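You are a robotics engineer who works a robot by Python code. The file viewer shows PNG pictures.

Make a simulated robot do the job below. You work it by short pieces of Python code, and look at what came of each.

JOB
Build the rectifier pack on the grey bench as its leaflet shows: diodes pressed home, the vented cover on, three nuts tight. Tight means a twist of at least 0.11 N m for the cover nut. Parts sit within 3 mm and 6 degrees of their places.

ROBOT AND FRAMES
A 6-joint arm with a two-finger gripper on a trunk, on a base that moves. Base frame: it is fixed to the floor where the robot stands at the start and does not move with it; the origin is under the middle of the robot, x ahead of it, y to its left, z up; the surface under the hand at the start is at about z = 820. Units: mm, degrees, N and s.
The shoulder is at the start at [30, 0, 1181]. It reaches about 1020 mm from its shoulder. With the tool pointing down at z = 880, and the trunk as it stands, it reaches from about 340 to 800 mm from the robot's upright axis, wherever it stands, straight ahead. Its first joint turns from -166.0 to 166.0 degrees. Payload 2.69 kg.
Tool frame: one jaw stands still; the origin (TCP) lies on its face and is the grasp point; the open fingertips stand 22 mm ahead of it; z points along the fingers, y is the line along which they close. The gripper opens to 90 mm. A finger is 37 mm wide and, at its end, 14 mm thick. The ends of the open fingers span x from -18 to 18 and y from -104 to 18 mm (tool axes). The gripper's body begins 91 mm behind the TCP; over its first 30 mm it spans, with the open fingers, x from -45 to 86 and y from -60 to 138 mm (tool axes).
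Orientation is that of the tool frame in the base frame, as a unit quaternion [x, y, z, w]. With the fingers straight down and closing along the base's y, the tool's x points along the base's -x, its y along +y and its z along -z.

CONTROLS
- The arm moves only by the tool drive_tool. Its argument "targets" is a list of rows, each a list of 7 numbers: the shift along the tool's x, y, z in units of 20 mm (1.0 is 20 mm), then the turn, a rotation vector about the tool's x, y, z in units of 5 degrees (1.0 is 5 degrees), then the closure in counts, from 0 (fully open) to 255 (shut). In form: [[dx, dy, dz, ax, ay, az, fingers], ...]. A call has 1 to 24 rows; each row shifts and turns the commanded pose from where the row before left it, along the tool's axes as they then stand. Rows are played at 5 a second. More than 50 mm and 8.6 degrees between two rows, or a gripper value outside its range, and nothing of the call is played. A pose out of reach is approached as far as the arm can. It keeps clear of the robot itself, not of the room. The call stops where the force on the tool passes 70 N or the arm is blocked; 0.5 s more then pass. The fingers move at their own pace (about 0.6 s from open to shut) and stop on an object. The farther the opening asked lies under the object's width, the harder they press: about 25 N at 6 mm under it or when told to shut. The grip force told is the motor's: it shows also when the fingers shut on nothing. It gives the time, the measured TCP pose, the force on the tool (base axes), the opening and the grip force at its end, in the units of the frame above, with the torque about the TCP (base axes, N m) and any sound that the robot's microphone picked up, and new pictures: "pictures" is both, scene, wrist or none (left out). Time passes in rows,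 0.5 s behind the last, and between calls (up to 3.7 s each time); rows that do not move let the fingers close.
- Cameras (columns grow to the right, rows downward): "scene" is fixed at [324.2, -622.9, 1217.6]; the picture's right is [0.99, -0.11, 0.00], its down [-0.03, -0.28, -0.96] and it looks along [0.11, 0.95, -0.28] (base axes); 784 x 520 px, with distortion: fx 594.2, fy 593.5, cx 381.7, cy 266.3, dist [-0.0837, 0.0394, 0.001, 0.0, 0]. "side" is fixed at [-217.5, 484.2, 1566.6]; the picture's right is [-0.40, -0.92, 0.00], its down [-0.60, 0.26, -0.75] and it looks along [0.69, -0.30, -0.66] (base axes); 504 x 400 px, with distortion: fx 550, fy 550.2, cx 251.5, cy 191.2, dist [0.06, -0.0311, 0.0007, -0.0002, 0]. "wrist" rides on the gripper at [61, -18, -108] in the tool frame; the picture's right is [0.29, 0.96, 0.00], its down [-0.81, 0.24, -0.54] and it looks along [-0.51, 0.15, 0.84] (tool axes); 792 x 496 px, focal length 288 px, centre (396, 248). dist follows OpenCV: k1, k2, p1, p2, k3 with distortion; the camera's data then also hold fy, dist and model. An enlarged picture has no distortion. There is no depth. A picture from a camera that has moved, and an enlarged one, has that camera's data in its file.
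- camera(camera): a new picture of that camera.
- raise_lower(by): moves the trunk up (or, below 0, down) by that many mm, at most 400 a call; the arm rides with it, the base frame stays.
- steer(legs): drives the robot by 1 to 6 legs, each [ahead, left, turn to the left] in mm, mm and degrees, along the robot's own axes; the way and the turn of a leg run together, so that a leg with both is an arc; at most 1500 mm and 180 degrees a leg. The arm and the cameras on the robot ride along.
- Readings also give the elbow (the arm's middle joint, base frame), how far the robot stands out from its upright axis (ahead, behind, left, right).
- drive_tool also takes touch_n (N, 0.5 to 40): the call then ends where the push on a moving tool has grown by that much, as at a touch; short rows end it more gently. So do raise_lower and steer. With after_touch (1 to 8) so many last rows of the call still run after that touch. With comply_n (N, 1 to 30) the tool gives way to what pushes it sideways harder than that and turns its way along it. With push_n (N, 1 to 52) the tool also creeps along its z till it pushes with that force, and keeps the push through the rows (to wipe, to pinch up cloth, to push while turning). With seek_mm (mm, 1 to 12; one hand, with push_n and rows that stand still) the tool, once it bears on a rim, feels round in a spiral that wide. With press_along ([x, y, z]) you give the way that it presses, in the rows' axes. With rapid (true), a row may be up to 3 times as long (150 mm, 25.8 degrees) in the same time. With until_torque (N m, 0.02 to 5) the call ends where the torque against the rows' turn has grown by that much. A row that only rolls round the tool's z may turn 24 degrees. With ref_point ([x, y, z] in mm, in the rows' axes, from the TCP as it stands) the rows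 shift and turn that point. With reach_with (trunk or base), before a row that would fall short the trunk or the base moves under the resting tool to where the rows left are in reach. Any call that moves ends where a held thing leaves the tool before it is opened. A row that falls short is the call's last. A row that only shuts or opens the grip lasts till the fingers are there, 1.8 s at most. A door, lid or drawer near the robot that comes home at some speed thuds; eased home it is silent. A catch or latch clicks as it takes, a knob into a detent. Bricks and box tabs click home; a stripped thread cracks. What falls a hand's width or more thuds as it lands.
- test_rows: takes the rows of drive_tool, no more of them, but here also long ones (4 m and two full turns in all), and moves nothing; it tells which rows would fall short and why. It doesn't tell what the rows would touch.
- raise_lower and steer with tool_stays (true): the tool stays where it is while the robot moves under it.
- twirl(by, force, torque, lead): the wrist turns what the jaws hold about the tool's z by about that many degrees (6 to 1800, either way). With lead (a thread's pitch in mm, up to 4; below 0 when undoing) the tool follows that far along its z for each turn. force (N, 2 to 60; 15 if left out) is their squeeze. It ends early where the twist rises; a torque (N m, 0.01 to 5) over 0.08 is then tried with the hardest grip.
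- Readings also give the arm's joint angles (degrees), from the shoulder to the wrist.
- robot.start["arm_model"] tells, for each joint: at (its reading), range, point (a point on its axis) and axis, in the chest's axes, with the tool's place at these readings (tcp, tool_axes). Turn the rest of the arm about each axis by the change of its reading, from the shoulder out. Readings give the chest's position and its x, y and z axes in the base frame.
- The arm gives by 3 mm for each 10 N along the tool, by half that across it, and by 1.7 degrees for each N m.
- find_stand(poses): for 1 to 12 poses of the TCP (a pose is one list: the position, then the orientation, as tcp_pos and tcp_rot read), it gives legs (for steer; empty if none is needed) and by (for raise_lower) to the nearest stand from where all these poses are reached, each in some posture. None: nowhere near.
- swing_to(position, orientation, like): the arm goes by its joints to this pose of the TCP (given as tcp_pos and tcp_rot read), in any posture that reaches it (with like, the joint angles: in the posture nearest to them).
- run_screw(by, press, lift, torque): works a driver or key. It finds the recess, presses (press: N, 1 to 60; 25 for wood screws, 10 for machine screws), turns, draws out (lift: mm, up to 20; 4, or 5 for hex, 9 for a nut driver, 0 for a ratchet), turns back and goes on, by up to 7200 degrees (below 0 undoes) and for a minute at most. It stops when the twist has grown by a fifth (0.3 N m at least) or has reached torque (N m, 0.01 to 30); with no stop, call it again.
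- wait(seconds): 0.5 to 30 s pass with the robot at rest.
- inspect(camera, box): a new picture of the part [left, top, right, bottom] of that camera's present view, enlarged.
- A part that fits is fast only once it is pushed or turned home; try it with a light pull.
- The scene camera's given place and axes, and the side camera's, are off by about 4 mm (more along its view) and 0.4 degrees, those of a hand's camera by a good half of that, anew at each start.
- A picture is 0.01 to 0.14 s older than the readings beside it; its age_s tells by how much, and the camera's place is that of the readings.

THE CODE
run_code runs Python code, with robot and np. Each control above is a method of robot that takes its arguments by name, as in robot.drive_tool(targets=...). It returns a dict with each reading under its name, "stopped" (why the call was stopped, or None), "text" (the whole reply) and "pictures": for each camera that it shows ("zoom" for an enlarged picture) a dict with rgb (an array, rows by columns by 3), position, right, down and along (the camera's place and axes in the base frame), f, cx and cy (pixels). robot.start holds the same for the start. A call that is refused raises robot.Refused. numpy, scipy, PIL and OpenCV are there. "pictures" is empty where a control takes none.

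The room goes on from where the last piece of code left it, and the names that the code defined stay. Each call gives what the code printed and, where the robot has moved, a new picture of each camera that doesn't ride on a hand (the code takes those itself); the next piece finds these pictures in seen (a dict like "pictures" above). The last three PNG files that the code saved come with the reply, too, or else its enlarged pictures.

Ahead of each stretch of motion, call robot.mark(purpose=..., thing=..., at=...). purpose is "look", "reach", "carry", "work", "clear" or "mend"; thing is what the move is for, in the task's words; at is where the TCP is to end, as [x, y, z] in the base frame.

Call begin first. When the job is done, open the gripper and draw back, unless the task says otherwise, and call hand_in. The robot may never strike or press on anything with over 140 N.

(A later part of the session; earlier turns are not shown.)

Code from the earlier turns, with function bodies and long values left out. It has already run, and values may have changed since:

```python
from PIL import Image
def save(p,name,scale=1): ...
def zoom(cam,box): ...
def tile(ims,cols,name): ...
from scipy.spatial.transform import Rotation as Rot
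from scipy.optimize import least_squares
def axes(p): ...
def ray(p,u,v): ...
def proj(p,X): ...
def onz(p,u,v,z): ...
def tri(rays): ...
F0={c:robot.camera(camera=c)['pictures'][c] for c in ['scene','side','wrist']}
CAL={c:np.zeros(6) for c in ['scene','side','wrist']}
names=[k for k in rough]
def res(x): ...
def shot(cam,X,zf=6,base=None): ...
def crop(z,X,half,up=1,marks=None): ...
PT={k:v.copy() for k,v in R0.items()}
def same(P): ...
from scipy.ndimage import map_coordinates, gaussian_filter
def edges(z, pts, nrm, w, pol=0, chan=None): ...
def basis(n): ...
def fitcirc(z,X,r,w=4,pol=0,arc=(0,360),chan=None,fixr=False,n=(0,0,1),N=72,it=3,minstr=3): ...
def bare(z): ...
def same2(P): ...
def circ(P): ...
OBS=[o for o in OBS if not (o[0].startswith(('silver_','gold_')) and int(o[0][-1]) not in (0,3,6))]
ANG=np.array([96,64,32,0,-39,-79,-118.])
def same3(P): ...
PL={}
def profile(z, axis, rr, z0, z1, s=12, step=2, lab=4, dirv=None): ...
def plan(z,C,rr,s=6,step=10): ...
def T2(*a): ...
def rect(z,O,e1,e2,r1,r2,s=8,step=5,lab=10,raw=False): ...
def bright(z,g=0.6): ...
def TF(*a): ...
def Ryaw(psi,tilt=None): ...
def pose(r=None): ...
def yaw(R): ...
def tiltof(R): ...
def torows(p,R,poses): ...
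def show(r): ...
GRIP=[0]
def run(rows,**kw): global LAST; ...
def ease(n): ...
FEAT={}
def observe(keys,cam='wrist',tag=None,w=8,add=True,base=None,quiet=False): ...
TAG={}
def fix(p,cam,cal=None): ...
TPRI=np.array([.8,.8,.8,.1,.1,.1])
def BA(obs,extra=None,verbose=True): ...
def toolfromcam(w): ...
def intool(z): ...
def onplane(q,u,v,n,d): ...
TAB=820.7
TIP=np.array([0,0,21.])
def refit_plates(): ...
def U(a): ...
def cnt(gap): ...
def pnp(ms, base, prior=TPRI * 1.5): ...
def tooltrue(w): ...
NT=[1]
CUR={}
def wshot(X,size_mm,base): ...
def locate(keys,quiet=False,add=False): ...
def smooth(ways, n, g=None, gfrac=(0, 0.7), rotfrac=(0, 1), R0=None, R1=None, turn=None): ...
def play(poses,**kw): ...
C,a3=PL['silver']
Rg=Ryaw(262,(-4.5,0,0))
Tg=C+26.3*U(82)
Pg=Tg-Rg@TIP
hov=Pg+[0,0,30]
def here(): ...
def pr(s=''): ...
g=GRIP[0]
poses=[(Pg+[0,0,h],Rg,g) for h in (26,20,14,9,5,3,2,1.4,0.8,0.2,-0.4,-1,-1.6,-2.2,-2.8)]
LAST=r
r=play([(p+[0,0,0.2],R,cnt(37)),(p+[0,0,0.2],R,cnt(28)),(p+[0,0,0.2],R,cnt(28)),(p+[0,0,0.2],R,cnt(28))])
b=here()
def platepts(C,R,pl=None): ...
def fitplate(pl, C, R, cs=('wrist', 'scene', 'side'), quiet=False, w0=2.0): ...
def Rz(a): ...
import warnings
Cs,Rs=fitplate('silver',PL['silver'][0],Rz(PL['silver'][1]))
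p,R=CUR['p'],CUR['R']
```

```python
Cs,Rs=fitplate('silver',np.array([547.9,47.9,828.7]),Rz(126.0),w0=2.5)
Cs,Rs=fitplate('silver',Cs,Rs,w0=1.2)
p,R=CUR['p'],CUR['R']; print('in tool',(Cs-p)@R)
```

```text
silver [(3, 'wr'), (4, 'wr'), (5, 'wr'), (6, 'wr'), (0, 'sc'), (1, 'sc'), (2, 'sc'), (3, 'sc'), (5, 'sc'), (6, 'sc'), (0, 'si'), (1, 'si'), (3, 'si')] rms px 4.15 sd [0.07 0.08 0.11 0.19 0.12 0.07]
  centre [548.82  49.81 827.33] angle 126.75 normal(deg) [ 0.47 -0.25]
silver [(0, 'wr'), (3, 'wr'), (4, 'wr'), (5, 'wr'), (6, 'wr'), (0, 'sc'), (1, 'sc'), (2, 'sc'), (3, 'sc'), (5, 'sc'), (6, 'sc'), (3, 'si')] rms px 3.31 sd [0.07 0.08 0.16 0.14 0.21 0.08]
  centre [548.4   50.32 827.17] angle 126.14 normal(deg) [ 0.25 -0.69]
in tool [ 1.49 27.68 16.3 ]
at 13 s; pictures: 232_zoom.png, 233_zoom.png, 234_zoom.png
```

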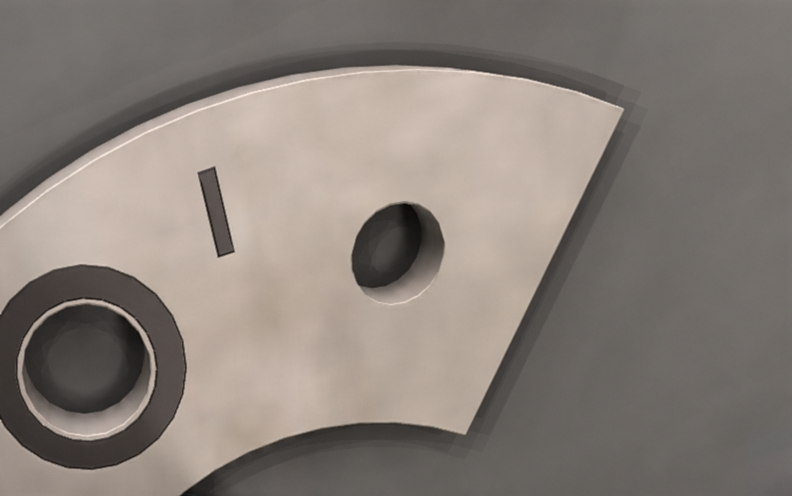

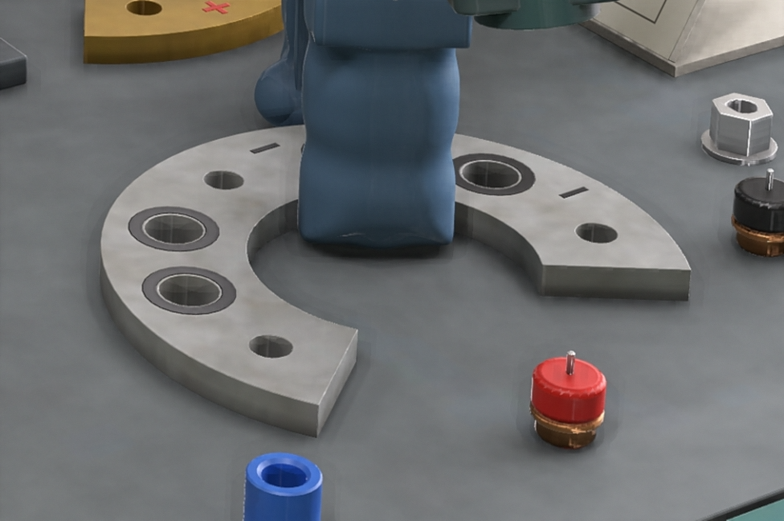

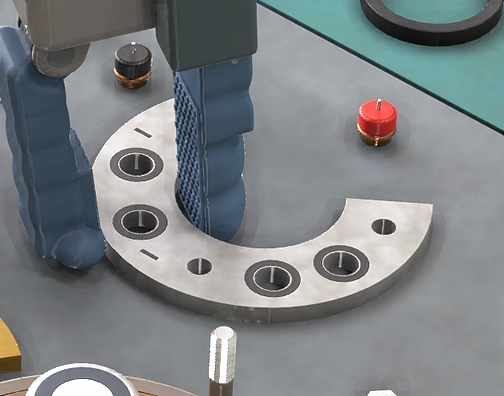

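```python
TPRI=np.array([1.,1.,1.,.1,.1,.1])
def newbase():
    NT[0]+=1; base=robot.camera(camera='wrist')['pictures']['wrist']; base['tag']=f'p{NT[0]}'; base['cam']='wrist'; TAG[base['tag']]=np.zeros(6); CUR['base']=base; return base
def okfit(f,r,z,n=50): return abs(f['r']-r)<0.2 and f['mad']<max(0.25,0.03*z['pxmm']) and f['n']>n
def search(z,X,r,pol,n=(0,0,1),rad=3.0,arc=(0,360),chan=None):
    # coarse search of the circle's place in the picture by summed edge strength
    p=fix(z,z['cam']); a,b=basis(n); th=np.radians(np.linspace(arc[0],arc[1],48,endpoint=False)); D=np.outer(np.cos(th),a)+np.outer(np.sin(th),b)
    pts=proj(p,X+r*D); t=np.gradient(pts,axis=0); nr=np.stack([t[:,1],-t[:,0]],1); nr/=np.linalg.norm(nr,axis=1)[:,None]; c0=proj(p,X)[0]; nr*=np.sign(((pts-c0)*nr).sum(1))[:,None]
    im=z['rgb'].astype(np.float32)
    if chan is not None: im=(im@np.array(chan,np.float32))[...,None]
    sg=max(1,0.12*z['pxmm']); gx=np.stack([gaussian_filter(im[...,i],sg,order=(0,1)) for i in range(im.shape[2])],-1); gy=np.stack([gaussian_filter(im[...,i],sg,order=(1,0)) for i in range(im.shape[2])],-1)
    w=int(rad*z['pxmm']); st=max(1,int(sg)); o=np.stack(np.meshgrid(np.arange(-w,w+1,st),np.arange(-w,w+1,st)),-1).reshape(-1,2)
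    Q=np.round(pts[None]+o[:,None]).astype(int); x=np.clip(Q[...,0],0,im.shape[1]-1); y=np.clip(Q[...,1],0,im.shape[0]-1)
    G=gx[y,x]*nr[None,:,0,None]+gy[y,x]*nr[None,:,1,None]
    G=np.linalg.norm(G,axis=2) if pol==0 else np.maximum(pol*G.mean(2),0)
    best=o[np.sqrt(G).sum(1).argmax()]
    oo,d=ray(p,*(c0+best)); nn=np.array(n,float); return oo+d*((X-oo)@nn)/(d@nn)
def findcirc(z,X,r,pol,n=(0,0,1),rad=3.0,**kw):
    X1=search(z,X,r,pol,n,rad,kw.get('arc',(0,360)),kw.get('chan')); return fitcirc(z,X1,r,w=max(2.5,0.4*z['pxmm']),pol=pol,n=n,**kw)
def fshot(c,X,zf=6):
    z=shot(c,X,zf,base=F0[c]); z['pxmm']=z['f']/((X-z['position'])@z['along']); return z
def inview(X,base,m=10):
    c=(X-base['position'])@base['along']; u,v=proj(fix(base,'wrist'),X)[0]; return c>20 and m<u<792-m and m<v<435
def statics(keys,base,rad=3.0):
    ms=[]
    for k in keys:
        if not inview(PT[k],base): continue
        r,pol=FEAT[k][:2]; z=wshot(PT[k],max(30,4.5*r),base); f=findcirc(z,PT[k],r,pol,rad=rad)
        if okfit(f,r,z,56): ms.append((PT[k],bare(z),f['uv'],k))
    return ms
def fitbody(loc,feat,C,R,keys=(),cs=('wrist','scene','side'),rad=3.0,zf=5.5,prior=(5,5,5,5,5,5)):
    # loc: feature centres in the body's frame; feat: (radius, polarity) of each; fits the body's pose and the hand's pose together
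    base=newbase(); tag=base['tag']; st=statics(keys,base); ms=[]; P=C+loc@R.T
    for c in cs:
        if c!='wrist': z=fshot(c,C,zf)
        for i,X in enumerate(P):
            if c=='wrist':
                if not inview(X,base): continue
                z=wshot(X,50,base)
            r,pol=feat[i]; f=findcirc(z,X,r,pol,n=R[:,2],rad=rad)
            if okfit(f,r,z): ms.append((i,bare(z),f['uv'],c))
    def fn(x):
        Q=C+x[:3]+loc@(Rot.from_rotvec(np.radians(x[3:6])).as_matrix()@R).T; cal=CAL['wrist']+x[6:]
        return np.concatenate([(proj(fix(z,c,cal if c=='wrist' else None),Q[i])[0]-uv)/(0.8 if c=='wrist' else 0.4) for i,z,uv,c in ms]+[(proj(fix(z,'wrist',cal),X)[0]-uv)/0.8 for X,z,uv,k in st]+[x[:6]/np.array(prior),x[6:]/TPRI])
    s=least_squares(fn,np.zeros(12),loss='soft_l1'); s=least_squares(fn,s.x,loss='cauchy'); TAG[tag]=s.x[6:]
    C=C+s.x[:3]; R=Rot.from_rotvec(np.radians(s.x[3:6])).as_matrix()@R; p,Rt=tooltrue(base); CUR.update(p=p,R=Rt)
    e=np.linalg.norm(s.fun[:-12].reshape(-1,2),axis=1); sd=np.sqrt(np.diag(np.linalg.inv(s.jac.T@s.jac)))
    print(' '.join(f'{n}:{v:.1f}' for n,v in zip([f'{c[:2]}{i}' for i,z,uv,c in ms]+[m[3] for m in st],e)))
    print('  centre',C,'angle %.2f'%np.degrees(np.arctan2(R[1,0],R[0,0])),'normal(deg)',np.degrees(R[:2,2]),'sd',sd[:6]); pr('  hand'); print('  reading corr',s.x[6:],'sd',sd[6:9])
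    return C,R
PLOC=np.array([50*U(a) for a in ANG]); PF={pl:[FEAT[f'{pl}_{i}'] for i in range(7)] for pl in ['silver','gold']}
STAT=[k for k in FEAT if not k.startswith('silver')]
Cs,Rs=fitbody(PLOC,PF['silver'],np.array([547.9,48.5,828.7]),Rz(126.0),STAT)
p,R=CUR['p'],CUR['R']; print('in tool',(Cs-p)@R)
Image.new('RGB',(8,8)).save('a.png')
```

```text
wr0:0.2 wr3:1.0 wr4:0.6 wr5:0.7 wr6:0.4 sc0:0.4 sc1:1.1 sc2:0.7 sc3:1.0 sc5:0.7 sc6:0.8 si0:0.7 si1:0.3 si2:0.2 si3:0.7 si4:0.3 si5:0.9 gold_5:0.1
  centre [548.68  47.14 828.67] angle 125.90 normal(deg) [ 0.11 -0.21] sd [0.06 0.08 0.07 0.11 0.08 0.06]
  hand tool [551.27  75.59 841.99] tip [551.1   74.02 821.05] yaw 261.64 tilt [-4.3   0.18]
  reading corr [ 3.55  0.37 -0.18 -0.03 -0.02  0.08] sd [0.21 0.26 0.11]
in tool [ 1.53 27.44 15.43]
at 13 s; pictures: a.png
```

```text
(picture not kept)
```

```python
HELD={}
def sethold(C,R): HELD.update(c=(C-CUR['p'])@CUR['R'],R=CUR['R'].T@R); print('  in tool',HELD['c'],'rot',np.degrees(Rot.from_matrix(HELD['R']@Rot.from_euler('x',180,degrees=True).as_matrix()).as_euler('zyx')))
def held(): return CUR['p']+CUR['R']@HELD['c'],CUR['R']@HELD['R']
sethold(Cs,Rs)
p,R=CUR['p'],CUR['R']
robot.mark(purpose='carry',thing='silver plate',at=[398,202,975])
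r=play([(p+[0,0,h],R,GRIP[0]) for h in (2,7,16,28,39,45)])
Cs,Rs=fitbody(PLOC,PF['silver'],*held(),STAT); sethold(Cs,Rs); print(toolfromcam(CUR['base'])[0])
p,R=CUR['p'],CUR['R']
tile([bright(shot('scene',p+R@[0,-15,10],5)),bright(wshot(p+R@[0,-15,15],90,CUR['base']))],2,'a.png')
```

```text
in tool [ 1.53 27.44 15.43] rot [-134.25   -0.32    4.49]
t 14.3 tcp [552.1  78.3 887.4] yaw 261.62 tilt [-4.13  0.07] F [0.0, -0.1, -1.2] T [0.01, 0.01, 0.02] gap 36.0 grip 22.5 stopped None q [-10.4, 45.4, 0.0, 106.4, -8.1, 29.5, -154.1]
wr0:0.1 wr3:0.7 wr4:0.8 wr5:0.8 wr6:0.6 sc0:0.7 sc1:0.8 sc2:0.6 sc3:0.7 sc5:0.9 sc6:0.6 si0:0.8 si1:0.2 si2:0.2 si3:0.7 si4:0.2 si5:0.5 gold_1:0.1 gold_3:2.7 gold_4:0.9 gold_5:0.6
  centre [547.83  46.76 873.47] angle 125.96 normal(deg) [ 0.18 -0.31] sd [0.05 0.07 0.06 0.1  0.08 0.05]
  hand tool [550.41  75.19 886.86] tip [550.2   73.68 865.92] yaw 261.65 tilt [-4.17  0.03]
  reading corr [ 3.06 -0.44  0.82 -0.04 -0.1   0.12] sd [0.13 0.23 0.12]
  in tool [ 1.57 27.45 15.44] rot [-134.3    -0.26    4.45]
[550.13  78.09 887.55]
at 14 s; pictures: scene, side, a.png
```

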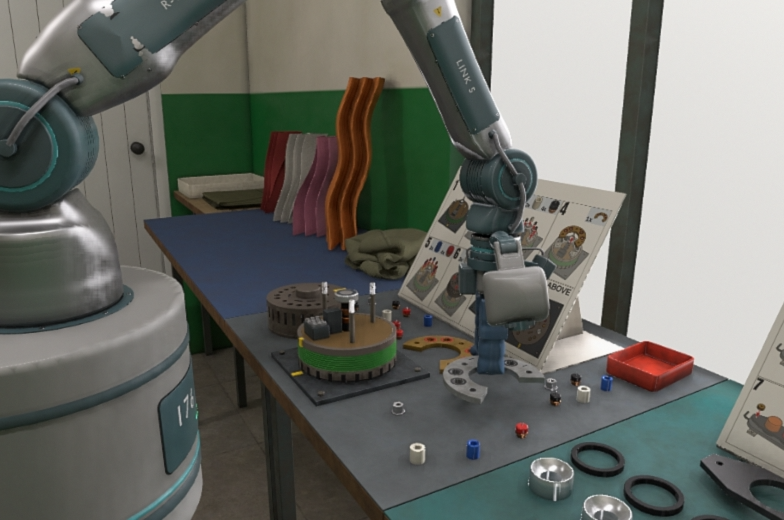

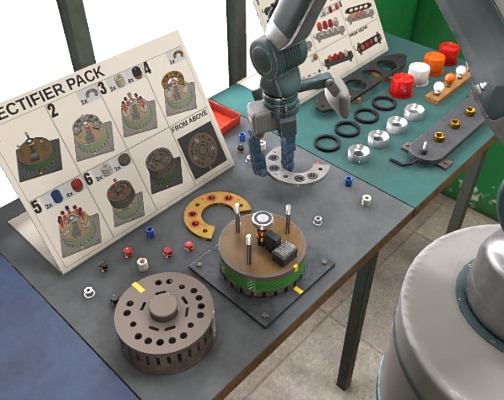

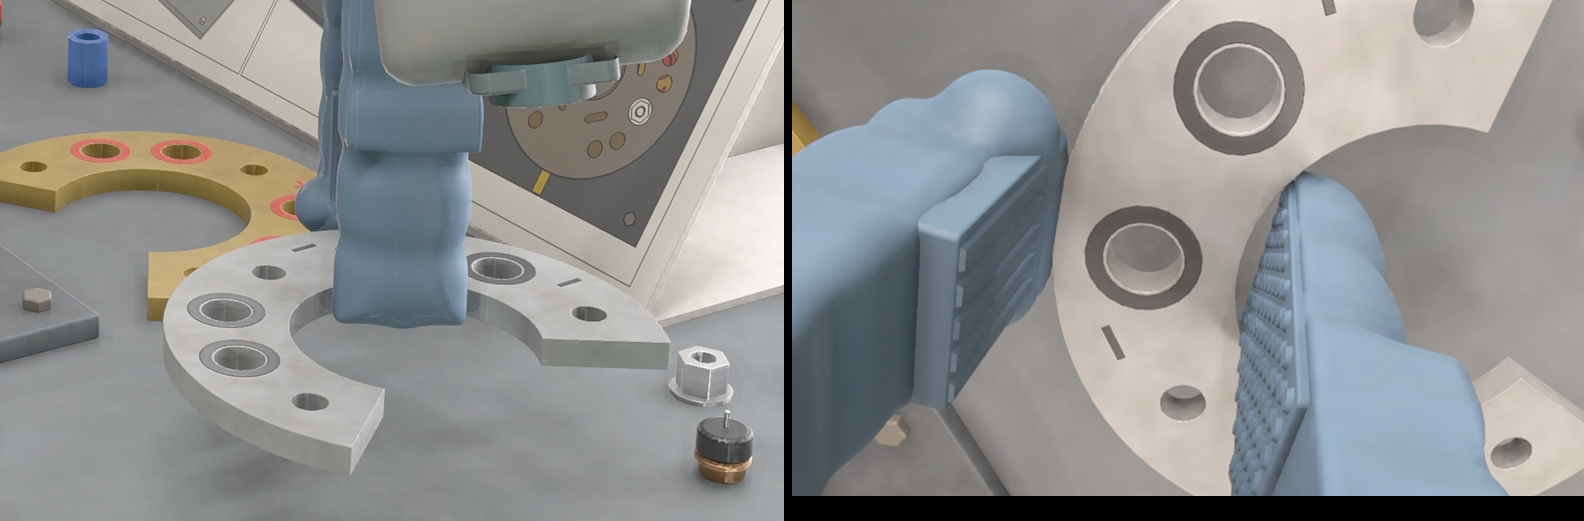

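```python
OB,AB=PL['base']; ZST=OB[2]
def toolfor(C,R):
    Rt=R@HELD['R'].T; return np.array(C,float)-Rt@HELD['c'],Rt
Pt,Rt=toolfor([OB[0],OB[1],ZST+8+6],Rz(AB)); print(Pt,yaw(Rt),tiltof(Rt))
p=CUR['p']
poses=smooth([p,p+[0,0,95],[ (p[0]+Pt[0])/2,(p[1]+Pt[1])/2,1000],Pt+[0,0,22],Pt],18,R0=CUR['R'],R1=Rt,rotfrac=(0.05,0.9))
for q,Q,g in poses: print(q+Q@HELD['c'],end=' ')
robot.mark(purpose='carry',thing='silver plate',at=Pt.tolist())
r=play(poses); print(r['text'])
Cs,Rs=fitbody(PLOC,PF['silver'],*held(),STAT,rad=4); sethold(Cs,Rs); print(toolfromcam(CUR['base'])[0])
print('error',Cs-OB)
p,R=CUR['p'],CUR['R']
tile([bright(shot('scene',Cs,5.5)),CUR['base']],2,'a.png'); save(shot('side',Cs,5.5),'b.png',2)
```

```text
[394.49 203.82 974.41] 169.30459716526755 [-4.44  0.26 -0.01]
[547.55  46.83 879.88] [545.2   47.31 887.4 ] [542.35  48.3  896.97] [538.51  50.18 909.24] [532.91  53.7  924.35] [524.27  60.03 941.52] [511.02  70.65 958.29] [492.9   85.9  970.86] [472.16 104.   977.77] [451.25 122.88 980.85] [431.59 141.2  982.32] [414.01 158.08 982.75] [399.01 172.91 982.03] [386.86 185.34 980.12] [377.61 195.29 977.04] [371.17 202.88 972.78] [367.31 206.53 967.32] [366.11 207.52 961.16] t 18.3 tcp [395.5 207.9 973.8] yaw 169.60 tilt [-4.53  0.25] F [0.2, -0.3, -1.0] T [0.02, -0.03, 0.03] gap 36.0 grip 22.3 stopped None q [-28.2, 27.1, 0.0, 124.6, 4.8, 32.0, -55.4]
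t: 18.3
tcp_pos: [395.5, 207.9, 973.8]
tcp_rot: [-0.64, 0.768, 0.029, -0.027]
contact_force: [0.2, -0.3, -1.0]
wrist_torque: [0.02, -0.03, 0.03]
finger_gap: 36.0
grasp_force: 22.3
joint angles: [-28.2, 27.1, 0.0, 124.6, 4.8, 32.0, -55.4]
elbow: [223.0, 105.3, 1525.8]
joints allow a turn about the tool's z of: [220.0, -110.0]
trunk travel left (down, up): [-250.0, 290.0]
robot x, y, heading: [-1.6, 0.3, -0.1]
stands out: [474.0, 270.0, 270.0, 270.0]
chest position: [3.3, 1.7, 1180.7]
chest axes: [[1.0, 0.0, -0.0025], [0.0, 1.0, -0.0012], [0.0025, 0.0012, 1.0]]
wr0:0.3 wr3:0.9 wr4:0.5 wr5:0.2 wr6:0.4 sc0:0.6 sc1:1.4 sc3:1.5 sc4:0.5 sc5:0.7 sc6:0.9 si0:0.5 si1:0.1 si2:0.2 si3:0.2 gold_4:0.3 gold_6:0.8
  centre [365.84 211.12 961.22] angle 33.86 normal(deg) [0.   0.08] sd [0.06 0.06 0.07 0.1  0.1  0.06]
  hand tool [394.27 207.5  974.59] tip [392.63 207.65 953.65] yaw 169.50 tilt [-4.48  0.43]
  reading corr [ 0.41  0.63  0.35  0.11 -0.09  0.05] sd [0.17 0.27 0.14]
  in tool [ 1.51 27.48 15.58] rot [-134.32   -0.35    4.49]
[394.56 207.01 974.63]
error [-0.27  3.6  14.06]
at 18 s; pictures: scene, side, a.png, b.png
```

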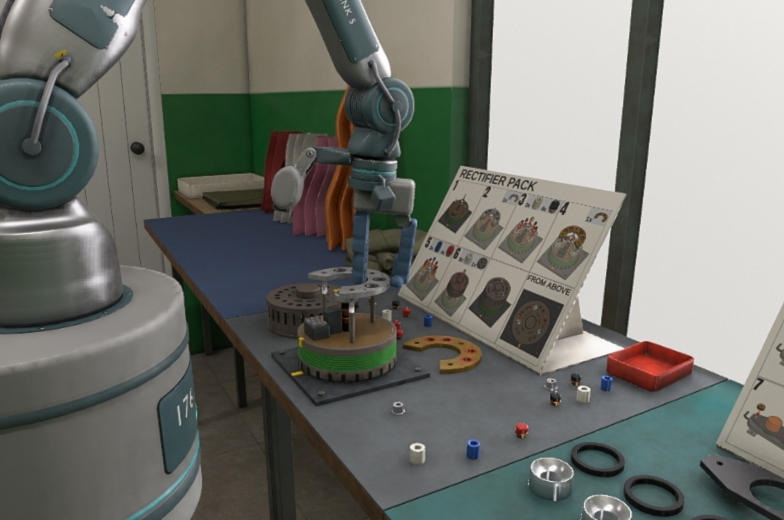

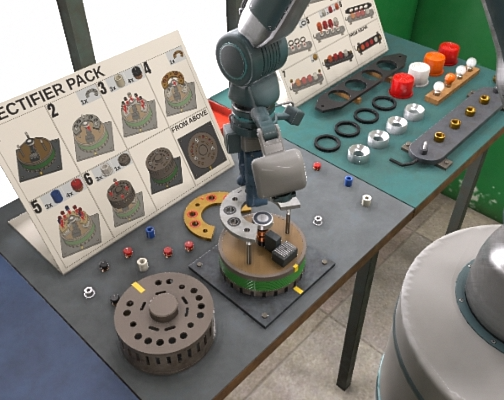

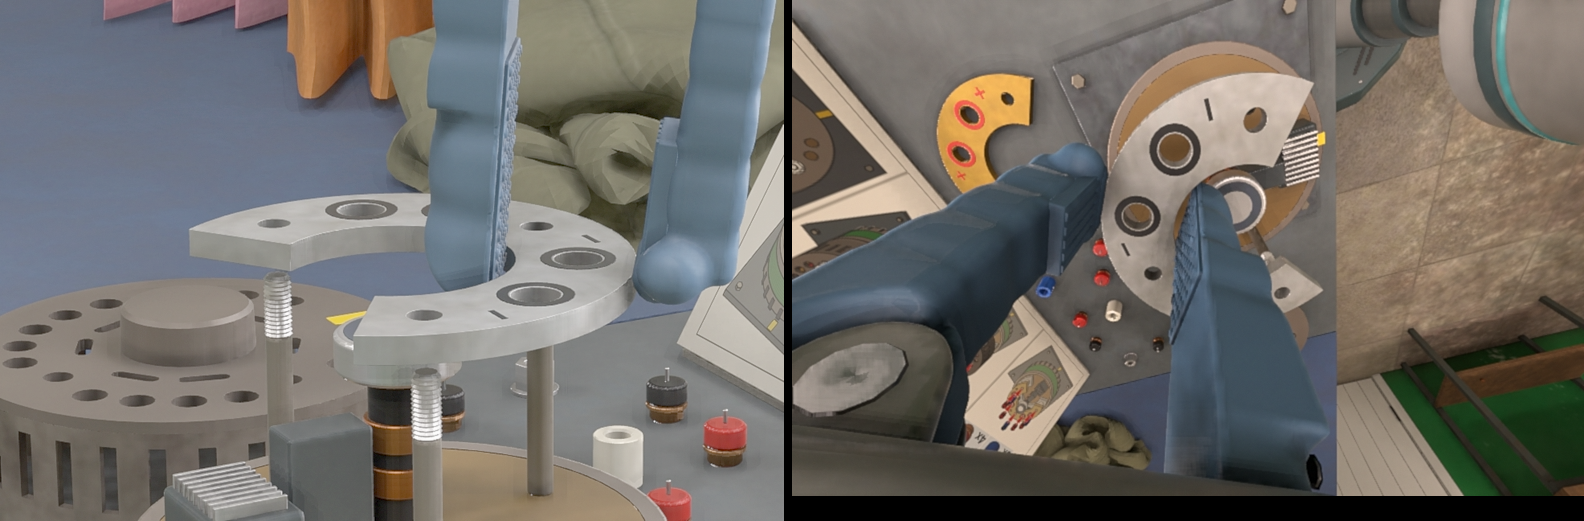

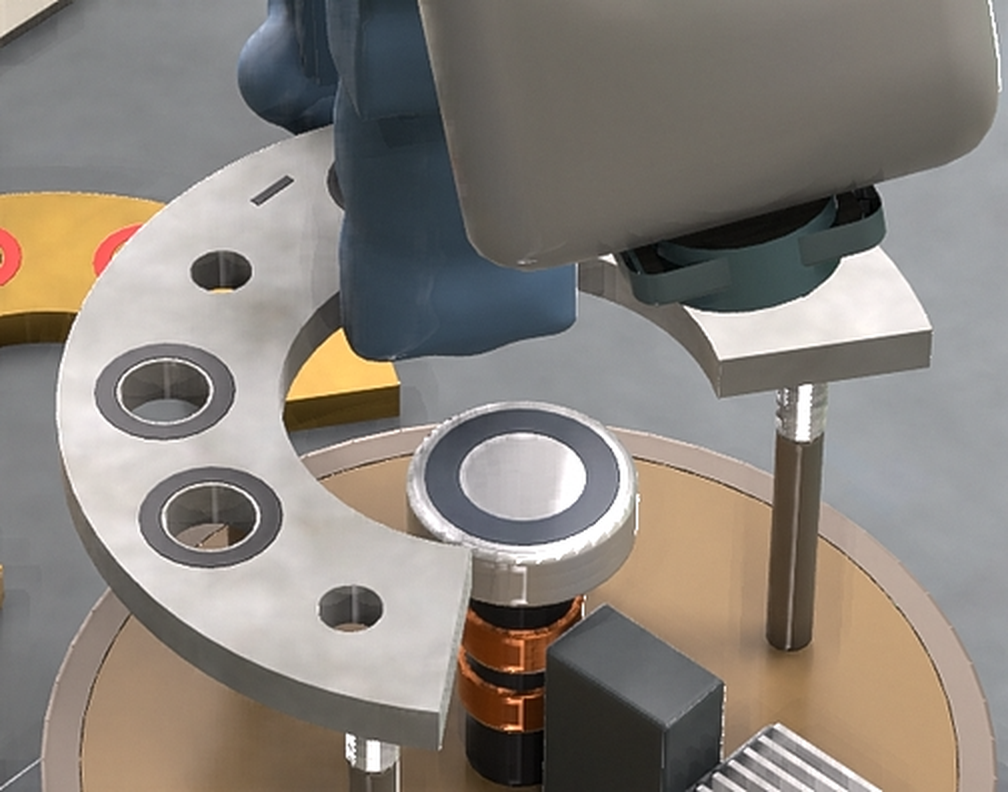

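```python
LOG=[]
def log(s=''):
    pn,Rn=toolfromcam(CUR['base']); LOG.append((s,CUR['p'].copy(),pn,np.array(LAST['tcp_pos']),LAST['joint angles'])); print('  true',CUR['p'],'true-cam',CUR['p']-pn,'true-tcp',CUR['p']-np.array(LAST['tcp_pos']))
def line(Pt,Rt,n,g=None,**kw): return play(smooth([CUR['p'],Pt],n,g=g,R0=CUR['R'],R1=Rt),**kw)
log()
Pt,Rt=toolfor([OB[0],OB[1],ZST+8+2],Rz(AB))
r=line(Pt,Rt,4)
Cs,Rs=fitbody(PLOC,PF['silver'],*held(),STAT,rad=4); sethold(Cs,Rs); log()
print('error',Cs-OB); save(shot('scene',Cs,5.5),'a.png')
```

```text
true [394.27 207.5  974.59] true-cam [-0.29  0.5  -0.04] true-tcp [-1.23 -0.4   0.79]
t 19.2 tcp [395.7 205.2 970. ] yaw 169.60 tilt [-4.53  0.25] F [0.7, 0.6, -0.7] T [-0.07, -0.03, 0.0] gap 36.0 grip 22.5 stopped None q [-27.8, 27.5, 0.0, 124.9, 4.8, 31.4, -56.0]
wr0:0.2 wr3:1.0 wr4:0.4 wr5:0.3 wr6:0.4 sc0:0.4 sc1:1.4 sc3:0.9 sc4:0.6 sc5:0.5 sc6:1.0 si0:0.6 si1:0.1 si2:0.3 si3:0.2 gold_5:0.2 gold_6:0.5
  centre [366.02 207.54 957.43] angle 33.94 normal(deg) [0.05 0.09] sd [0.06 0.06 0.07 0.11 0.1  0.06]
  hand tool [394.47 203.97 970.76] tip [392.81 204.11 949.83] yaw 169.58 tilt [-4.53  0.44]
  reading corr [ 0.48  0.39  0.14  0.17 -0.1   0.04] sd [0.2  0.29 0.14]
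  in tool [ 1.51 27.49 15.56] rot [-134.32   -0.34    4.5 ]
  true [394.47 203.97 970.76] true-cam [-0.27  0.06 -0.06] true-tcp [-1.23 -1.23  0.76]
error [-0.1   0.02 10.27]
at 19 s; pictures: scene, side, a.png
```

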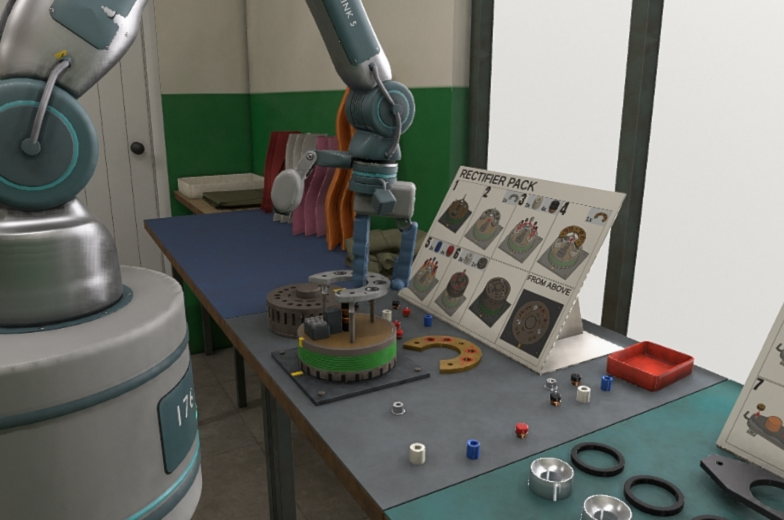

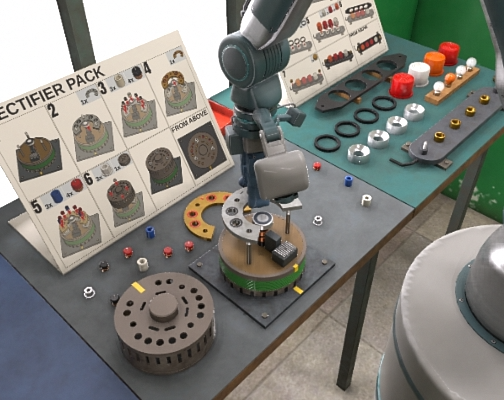

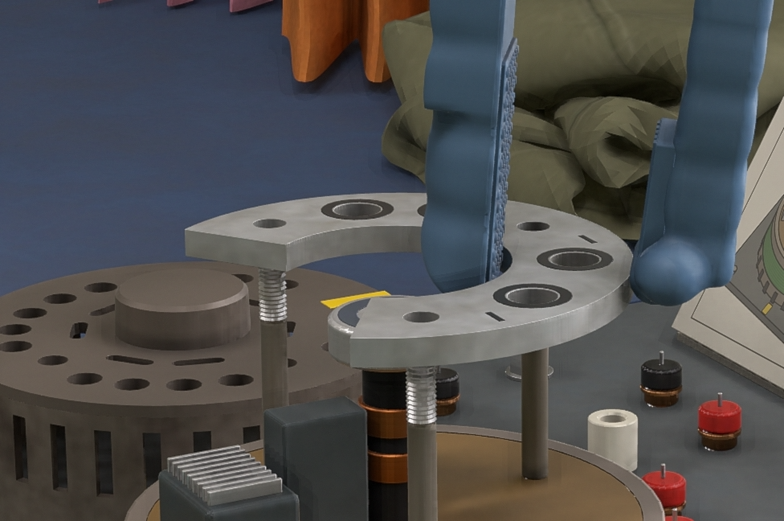

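```python
Pt,Rt=toolfor([OB[0],OB[1],ZST+8+2],Rz(AB))
robot.mark(purpose='carry',thing='silver plate',at=(Pt-[0,0,10]).tolist())
r=play([(Pt-[0,0,h],Rt,GRIP[0]) for h in np.arange(1,15,1.)],touch_n=3)
Cs,Rs=fitbody(PLOC,PF['silver'],np.array([OB[0],OB[1],r['tcp_pos'][2]+0.7-13.3]),Rz(AB),STAT,rad=4); sethold(Cs,Rs); log()
print('error',Cs-OB); save(shot('scene',Cs,5.5),'a.png')
```

```text
t 21.9 tcp [396.  203.7 960.8] yaw 169.02 tilt [-4.52  0.43] F [-0.1, 0.2, -1.6] T [0.01, 0.0, -0.02] gap 36.0 grip 22.6 stopped stopped in row 11: the force on the tool changed by as much as was asked; the commanded pose now lies on the row's line, as far along as the tool got q [-27.7, 28.6, 0.0, 125.0, 4.9, 30.1, -55.7]
  > stopped in row 11: the force on the tool changed by as much as was asked; the commanded pose now lies on the row's line, as far along as the tool got
wr0:0.1 wr3:0.9 wr4:0.6 wr5:0.4 wr6:0.6 sc1:1.1 sc3:1.7 sc4:0.5 sc5:0.6 sc6:1.1 si0:0.5 si1:0.2 si2:0.2 si3:0.3 gold_4:0.4 gold_5:0.3 gold_6:0.8
  centre [366.05 207.11 948.21] angle 33.41 normal(deg) [0.04 0.14] sd [0.07 0.07 0.09 0.11 0.12 0.06]
  hand tool [394.47 203.29 961.6 ] tip [392.81 203.41 940.66] yaw 169.05 tilt [-4.52  0.53]
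  reading corr [ 1.26 -0.66  0.54  0.14  0.    0.15] sd [0.16 0.27 0.16]
  in tool [ 1.51 27.49 15.62] rot [-134.32   -0.39    4.5 ]
  true [394.47 203.29 961.6 ] true-cam [-1.29 -0.65 -0.87] true-tcp [-1.53 -0.41  0.8 ]
error [-0.07 -0.41  1.05]
at 22 s; pictures: scene, side, a.png
```

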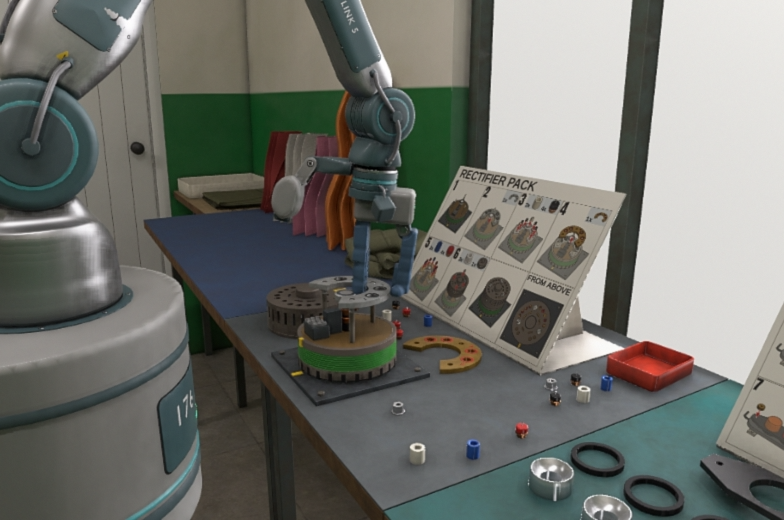

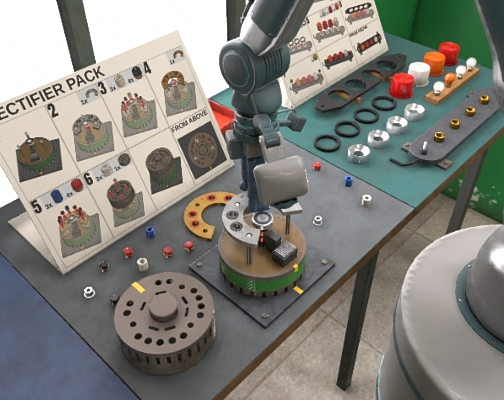

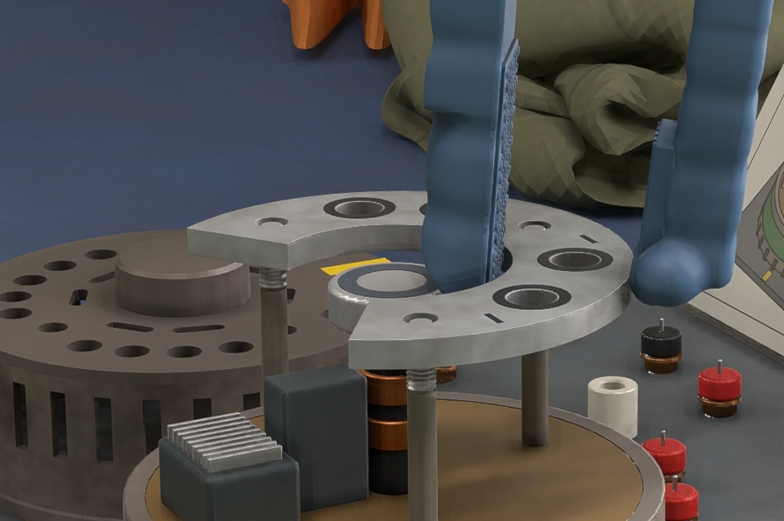

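```python
p,R=CUR['p'],CUR['R']
robot.mark(purpose='clear',thing='silver plate',at=(p+[0,0,14]).tolist())
r=play([(p,R,cnt(44)),(p,R,cnt(44)),(p,R,cnt(44)),(p+[0,0,5],R,cnt(44)),(p+[0,0,14],R,cnt(44))])
save(shot('scene',[OB[0],OB[1],915],5.5),'a.png'); save(shot('side',[OB[0],OB[1],905],5.5),'b.png',2); save(newbase(),'c.png')
```

```text
t 24.4 tcp [395.5 202.8 975.5] yaw 169.02 tilt [-4.59  0.52] F [0.2, 0.5, 0.0] T [-0.03, -0.03, 0.02] gap 43.0 grip 0.1 stopped None q [-27.6, 26.9, 0.0, 124.8, 4.6, 32.1, -55.4]
at 24 s; pictures: scene, side, a.png, b.png, c.png
```

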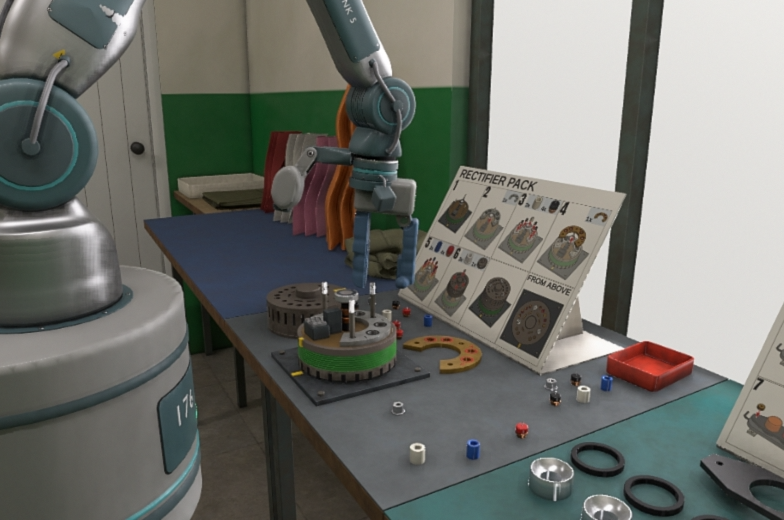

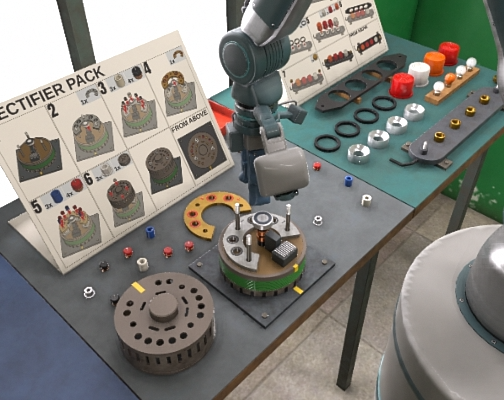

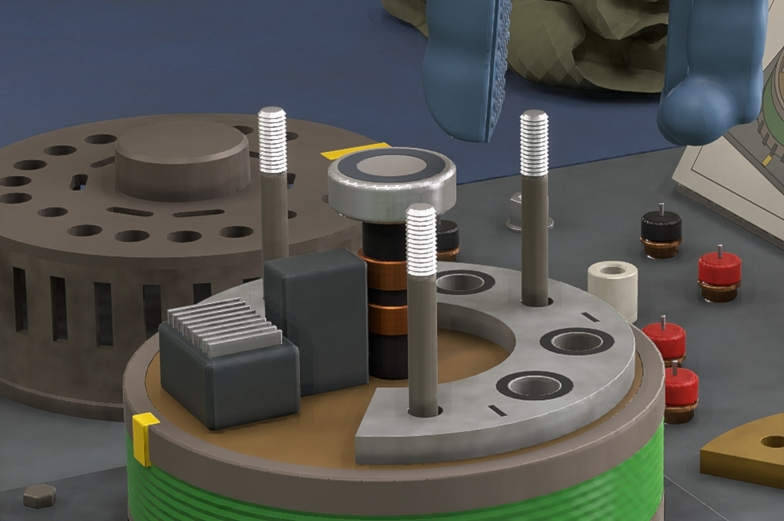

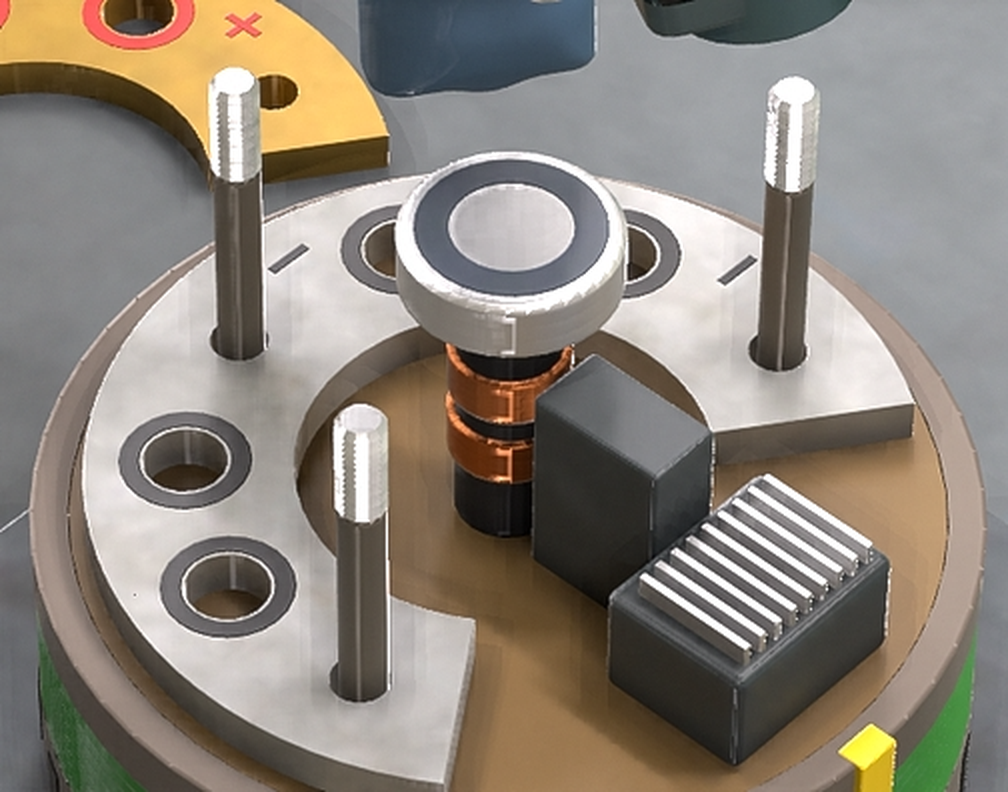

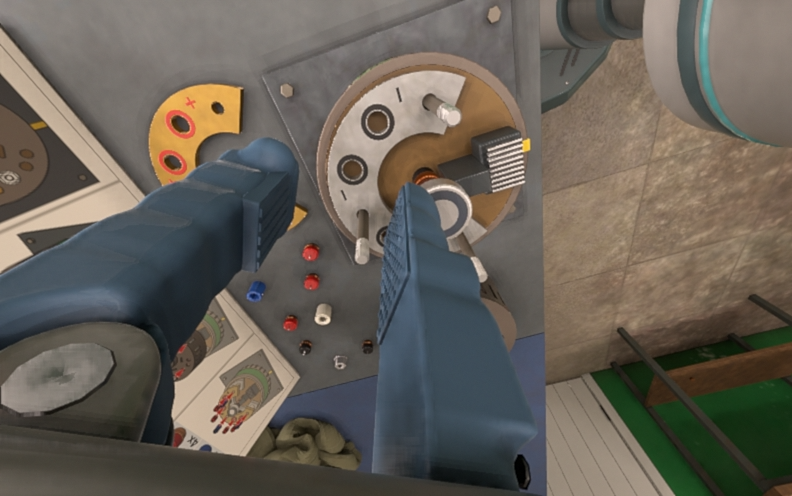

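```python
Cs,Rs=fitbody(PLOC,PF['silver'],np.array([OB[0],OB[1],890.8]),Rz(AB),STAT,rad=3); log(); print(Cs-OB)
def setplate(pl,C,R):
    for i,X in enumerate(C+PLOC@R.T): PT[f'{pl}_{i}']=X
    PL[pl]=(C,np.degrees(np.arctan2(R[1,0],R[0,0])))
setplate('silver',Cs,Rs)
def boxpts(lo,hi,st=3.):
    g=[np.linspace(a,b,max(2,int(np.ceil((b-a)/st))+1)) for a,b in zip(lo,hi)]; P=np.stack(np.meshgrid(*g,indexing='ij'),-1).reshape(-1,3)
    return P[((np.abs(P-lo)<1e-6)|(np.abs(P-hi)<1e-6)).any(1)]
PIV=np.array([0,-48.8,-83.5])
FIXP=np.vstack([boxpts([-18.5,-1,-30],[18.5,19.5,21],2.),boxpts([-19.5,-1,-91],[19.5,22,-30])])
ph,th=np.meshgrid(np.linspace(0,np.pi,10),np.linspace(0,2*np.pi,18)); sp=np.stack([np.cos(ph),np.sin(ph)*np.cos(th),np.sin(ph)*np.sin(th)],-1).reshape(-1,3)*9.8
JAWP=np.vstack([boxpts([-16,-75,-88],[16,-51,8])]+[sp+[x,-59.5,8] for x in np.linspace(-13.5,13.5,10)])
BODYP=np.vstack([boxpts([-32,-63,-140],[32,25,-91],6),boxpts([30,-42,-135],[86,6,-91],6),boxpts([-45,85,-190],[45,138,-91],6),boxpts([-45,-45,-280],[45,45,-140],8),boxpts([-20,25,-195],[20,110,-140],8)])
def jawpts(gap):
    a=np.arcsin((gap-48.4+10.7)/92.1)-np.arcsin(10.7/92.1); return (JAWP-PIV)@Rot.from_euler('x',a).as_matrix().T+PIV
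def sdcyl(P,c,r,z0,z1):
    d=np.stack([np.hypot(P[:,0]-c[0],P[:,1]-c[1])-r,np.maximum(z0-P[:,2],P[:,2]-z1)],1); return np.linalg.norm(np.maximum(d,0),axis=1)+np.minimum(d.max(1),0)
def sdbox(P,c,R,h):
    d=np.abs((P-c)@R)-h; return np.linalg.norm(np.maximum(d,0),axis=1)+np.minimum(d.max(1),0)
def sdring(P,c,a,z0,z1):
    q=P[:,:2]-c[:2]; r=np.hypot(*q.T); an=(np.degrees(np.arctan2(q[:,1],q[:,0]))-(a-10.8)+180)%360-180
    d=np.stack([np.abs(r-49.5)-16.5,np.radians(np.abs(an)-124.6)*r,np.maximum(z0-P[:,2],P[:,2]-z1)],1); return np.linalg.norm(np.maximum(d,0),axis=1)+np.minimum(d.max(1),0)
LBR,LBL,LTR=np.array([650,143,826.]),np.array([488,528,826.]),np.array([789,197,1085.])
e1=(LBL-LBR)/np.linalg.norm(LBL-LBR); e2=LTR-LBR; e2-=e1*(e2@e1); L2=np.linalg.norm(e2); e2/=L2; e3=np.cross(e1,e2)
PART={k:PT[k].copy() for k in names if k[:-1] in ('cream','blue','red','black','nut')}   # x, y and top z
RAD=dict(cream=8.5,blue=7.5,red=7.6,black=7.6,nut=9.); HGT=dict(cream=17.5,blue=17.5,red=19.1,black=19.1,nut=11.2)
COV=np.r_[circ(np.array([PT[k] for k in ['cov0','cov3','cov6']]))[0],PT['cov0'][2]]; ZB=882.9; AM=AB+169.2
def obstacles(P,skip=()):
    o={'leaflet':sdbox(P,LBR+e1*209+e2*L2/2,np.stack([e1,e2,e3],1),np.array([211,L2/2+3,4])),
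       'body':sdcyl(P,OB,75,800,ZB),'bearing':sdcyl(P,OB,17.5,931.5,942.2),'shaft':sdcyl(P,OB,9.5,800,935),
       'baseplate':sdbox(P,np.r_[OB[:2],824.7],Rz(AM),np.array([91,91,7.])),
       'brush':sdbox(P,np.r_[(OB+21*U(AM))[:2],899],Rz(AM),np.array([12,9,16.5])),'reg':sdbox(P,np.r_[(OB+48*U(AM))[:2],895],Rz(AM),np.array([14,18,12.5])),
       'cover':sdcyl(P,COV,75,COV[2]-55,COV[2]),'knob':sdcyl(P,COV,21.5,COV[2]-1,COV[2]+14.3),'tray':sdbox(P,np.array([820,128,833.]),Rz(25),np.array([56,40,13.]))}
    for k in 'ABC': o['stud'+k]=sdcyl(P,PT['stud'+k],4,800,ZST)
    for pl in ['silver','gold']: o[pl]=sdring(P,PL[pl][0],PL[pl][1],PL[pl][0][2]-8,PL[pl][0][2])
    for k,X in PART.items():
        t=k[:-1]; o[k]=np.minimum(sdcyl(P,X,RAD[t],X[2]-HGT[t],X[2]-(5 if t in('red','black') else 0)),sdcyl(P,X,0.8,X[2]-6,X[2]))
    return {k:float(v.min()) for k,v in o.items() if k not in skip}
def clear(p,R,gap,skip=(),top=3,extra=None):
    out=[]
    for n,Q in [('fix',FIXP),('jaw',jawpts(gap)),('body',BODYP)]+([('held',extra)] if extra is not None else []):
        out+=[(round(v,1),n,k) for k,v in obstacles(p+Q@R.T,skip).items()]
    return sorted(out)[:top]
def pickpose(k,psi,h,clr=1.5,tilt=0,dx=0):
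    R=Ryaw(psi,(tilt,0,0)); r={'nut':6.5}.get(k[:-1],RAD[k[:-1]]); T=PART[k]+U(psi)*(r+0.9+clr)-dx*R[:,0]; T[2]=TAB+h; return T-R@TIP,R
for k in ['black1','black2','black3','black4']:
    print(k,PART[k])
    for psi in range(90,300,15):
        p,R=pickpose(k,psi,2); print('  ',psi,clear(p,R,24,(k,),2))
```

```text
wr3:0.3 wr4:0.2 wr5:0.3 sc2:2.9 sc3:0.8 sc4:0.6 sc5:0.5 sc6:0.7 si0:1.0 si1:0.4 si2:0.3 si6:1.3 gold_5:0.2
  centre [366.66 207.71 890.55] angle 33.37 normal(deg) [-0.1  -0.02] sd [0.07 0.09 0.09 0.1  0.16 0.07]
  hand tool [394.82 202.38 975.43] tip [393.12 202.51 954.5 ] yaw 169.01 tilt [-4.62  0.53]
  reading corr [ 0.33 -0.65 -0.12  0.03  0.01  0.14] sd [0.27 0.39 0.33]
  true [394.82 202.38 975.43] true-cam [-0.3  -0.71 -0.26] true-tcp [-0.68 -0.42 -0.07]
[  0.54   0.2  -56.6 ]
black1 [640.15  57.79 839.94]
   90 [(1.0, 'body', 'leaflet'), (8.4, 'fix', 'nut2')]
   105 [(4.9, 'fix', 'nut2'), (16.6, 'jaw', 'cream2')]
   120 [(7.7, 'fix', 'nut2'), (9.1, 'jaw', 'cream2')]
   135 [(2.2, 'jaw', 'cream2'), (14.7, 'fix', 'nut2')]
   150 [(-2.7, 'jaw', 'cream2'), (19.5, 'fix', 'nut2')]
   165 [(-6.3, 'jaw', 'cream2'), (22.5, 'fix', 'nut2')]
   180 [(-5.6, 'jaw', 'cream2'), (17.2, 'jaw', 'nut2')]
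   195 [(-5.6, 'jaw', 'cream2'), (10.4, 'jaw', 'nut2')]
   210 [(-6.3, 'jaw', 'cream2'), (4.9, 'jaw', 'nut2')]
   225 [(-2.3, 'jaw', 'cream2'), (0.0, 'jaw', 'nut2')]
   240 [(0.0, 'jaw', 'nut2'), (2.8, 'jaw', 'cream2')]
   255 [(0.0, 'jaw', 'nut2'), (9.8, 'jaw', 'cream2')]
   270 [(0.0, 'jaw', 'nut2'), (17.3, 'jaw', 'cream2')]
   285 [(0.0, 'jaw', 'nut2'), (15.9, 'fix', 'cream2')]
black2 [693.   110.83 839.92]
   90 [(-4.0, 'body', 'leaflet'), (-1.4, 'jaw', 'cream2')]
   105 [(-3.9, 'body', 'leaflet'), (-1.8, 'jaw', 'cream2')]
   120 [(-2.9, 'jaw', 'blue2'), (-1.7, 'body', 'leaflet')]
   135 [(-5.8, 'jaw', 'blue2'), (5.2, 'fix', 'nut2')]
   150 [(-4.7, 'jaw', 'blue2'), (-1.8, 'fix', 'nut2')]
   165 [(-6.2, 'jaw', 'blue2'), (-1.4, 'fix', 'nut2')]
   180 [(-3.0, 'jaw', 'blue2'), (1.6, 'fix', 'nut2')]
   195 [(-0.1, 'jaw', 'blue2'), (1.8, 'fix', 'nut2')]
   210 [(-0.7, 'fix', 'nut2'), (6.0, 'body', 'leaflet')]
   225 [(-2.7, 'body', 'leaflet'), (-2.6, 'fix', 'nut2')]
   240 [(-0.9, 'jaw', 'leaflet'), (0.7, 'body', 'leaflet')]
   255 [(-4.0, 'jaw', 'leaflet'), (0.8, 'body', 'leaflet')]
   270 [(-4.0, 'jaw', 'leaflet'), (1.1, 'body', 'leaflet')]
   285 [(-4.0, 'jaw', 'leaflet'), (-3.7, 'body', 'leaflet')]
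black3 [475.26 462.35 839.93]
   90 [(-1.6, 'jaw', 'red4'), (3.8, 'fix', 'leaflet')]
   105 [(-0.0, 'jaw', 'red4'), (9.9, 'fix', 'leaflet')]
   120 [(-0.7, 'jaw', 'red4'), (9.3, 'jaw', 'leaflet')]
   135 [(-0.7, 'jaw', 'red4'), (4.5, 'jaw', 'leaflet')]
   150 [(-0.8, 'jaw', 'leaflet'), (4.6, 'jaw', 'red4')]
   165 [(-3.8, 'jaw', 'leaflet'), (9.9, 'jaw', 'red4')]
   180 [(-3.8, 'jaw', 'leaflet'), (13.5, 'fix', 'nut3')]
   195 [(-4.0, 'jaw', 'leaflet'), (18.4, 'fix', 'nut3')]
   210 [(-4.0, 'jaw', 'leaflet'), (20.8, 'fix', 'red4')]
   225 [(-3.8, 'jaw', 'leaflet'), (16.5, 'fix', 'red4')]
   240 [(-3.9, 'jaw', 'leaflet'), (9.5, 'fix', 'red4')]
   255 [(-1.0, 'jaw', 'leaflet'), (5.7, 'fix', 'red4')]
   270 [(3.0, 'body', 'leaflet'), (4.3, 'jaw', 'leaflet')]
   285 [(4.8, 'body', 'leaflet'), (9.1, 'jaw', 'leaflet')]
black4 [394.67 461.37 839.93]
   90 [(-1.3, 'jaw', 'cover'), (9.8, 'fix', 'nut3')]
   105 [(4.5, 'jaw', 'cover'), (16.7, 'fix', 'nut3')]
   120 [(11.1, 'jaw', 'cover'), (15.3, 'fix', 'cover')]
   135 [(12.2, 'fix', 'cover'), (18.3, 'jaw', 'cover')]
   150 [(4.9, 'fix', 'cover'), (19.3, 'jaw', 'nut3')]
   165 [(-1.2, 'fix', 'cover'), (12.6, 'jaw', 'nut3')]
   180 [(-2.2, 'fix', 'cover'), (7.1, 'jaw', 'nut3')]
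   195 [(-2.2, 'fix', 'cover'), (1.5, 'jaw', 'nut3')]
   210 [(0.3, 'jaw', 'nut3'), (1.0, 'fix', 'cover')]
   225 [(-0.3, 'fix', 'cover'), (2.1, 'jaw', 'nut3')]
   240 [(-2.2, 'fix', 'cover'), (0.3, 'jaw', 'nut3')]
   255 [(-2.2, 'fix', 'cover'), (1.3, 'jaw', 'nut3')]
   270 [(0.6, 'fix', 'cover'), (7.1, 'jaw', 'nut3')]
   285 [(7.5, 'fix', 'cover'), (12.5, 'jaw', 'nut3')]
at 24 s; pictures: 370_zoom.png, 371_zoom.png, 372_zoom.png
```

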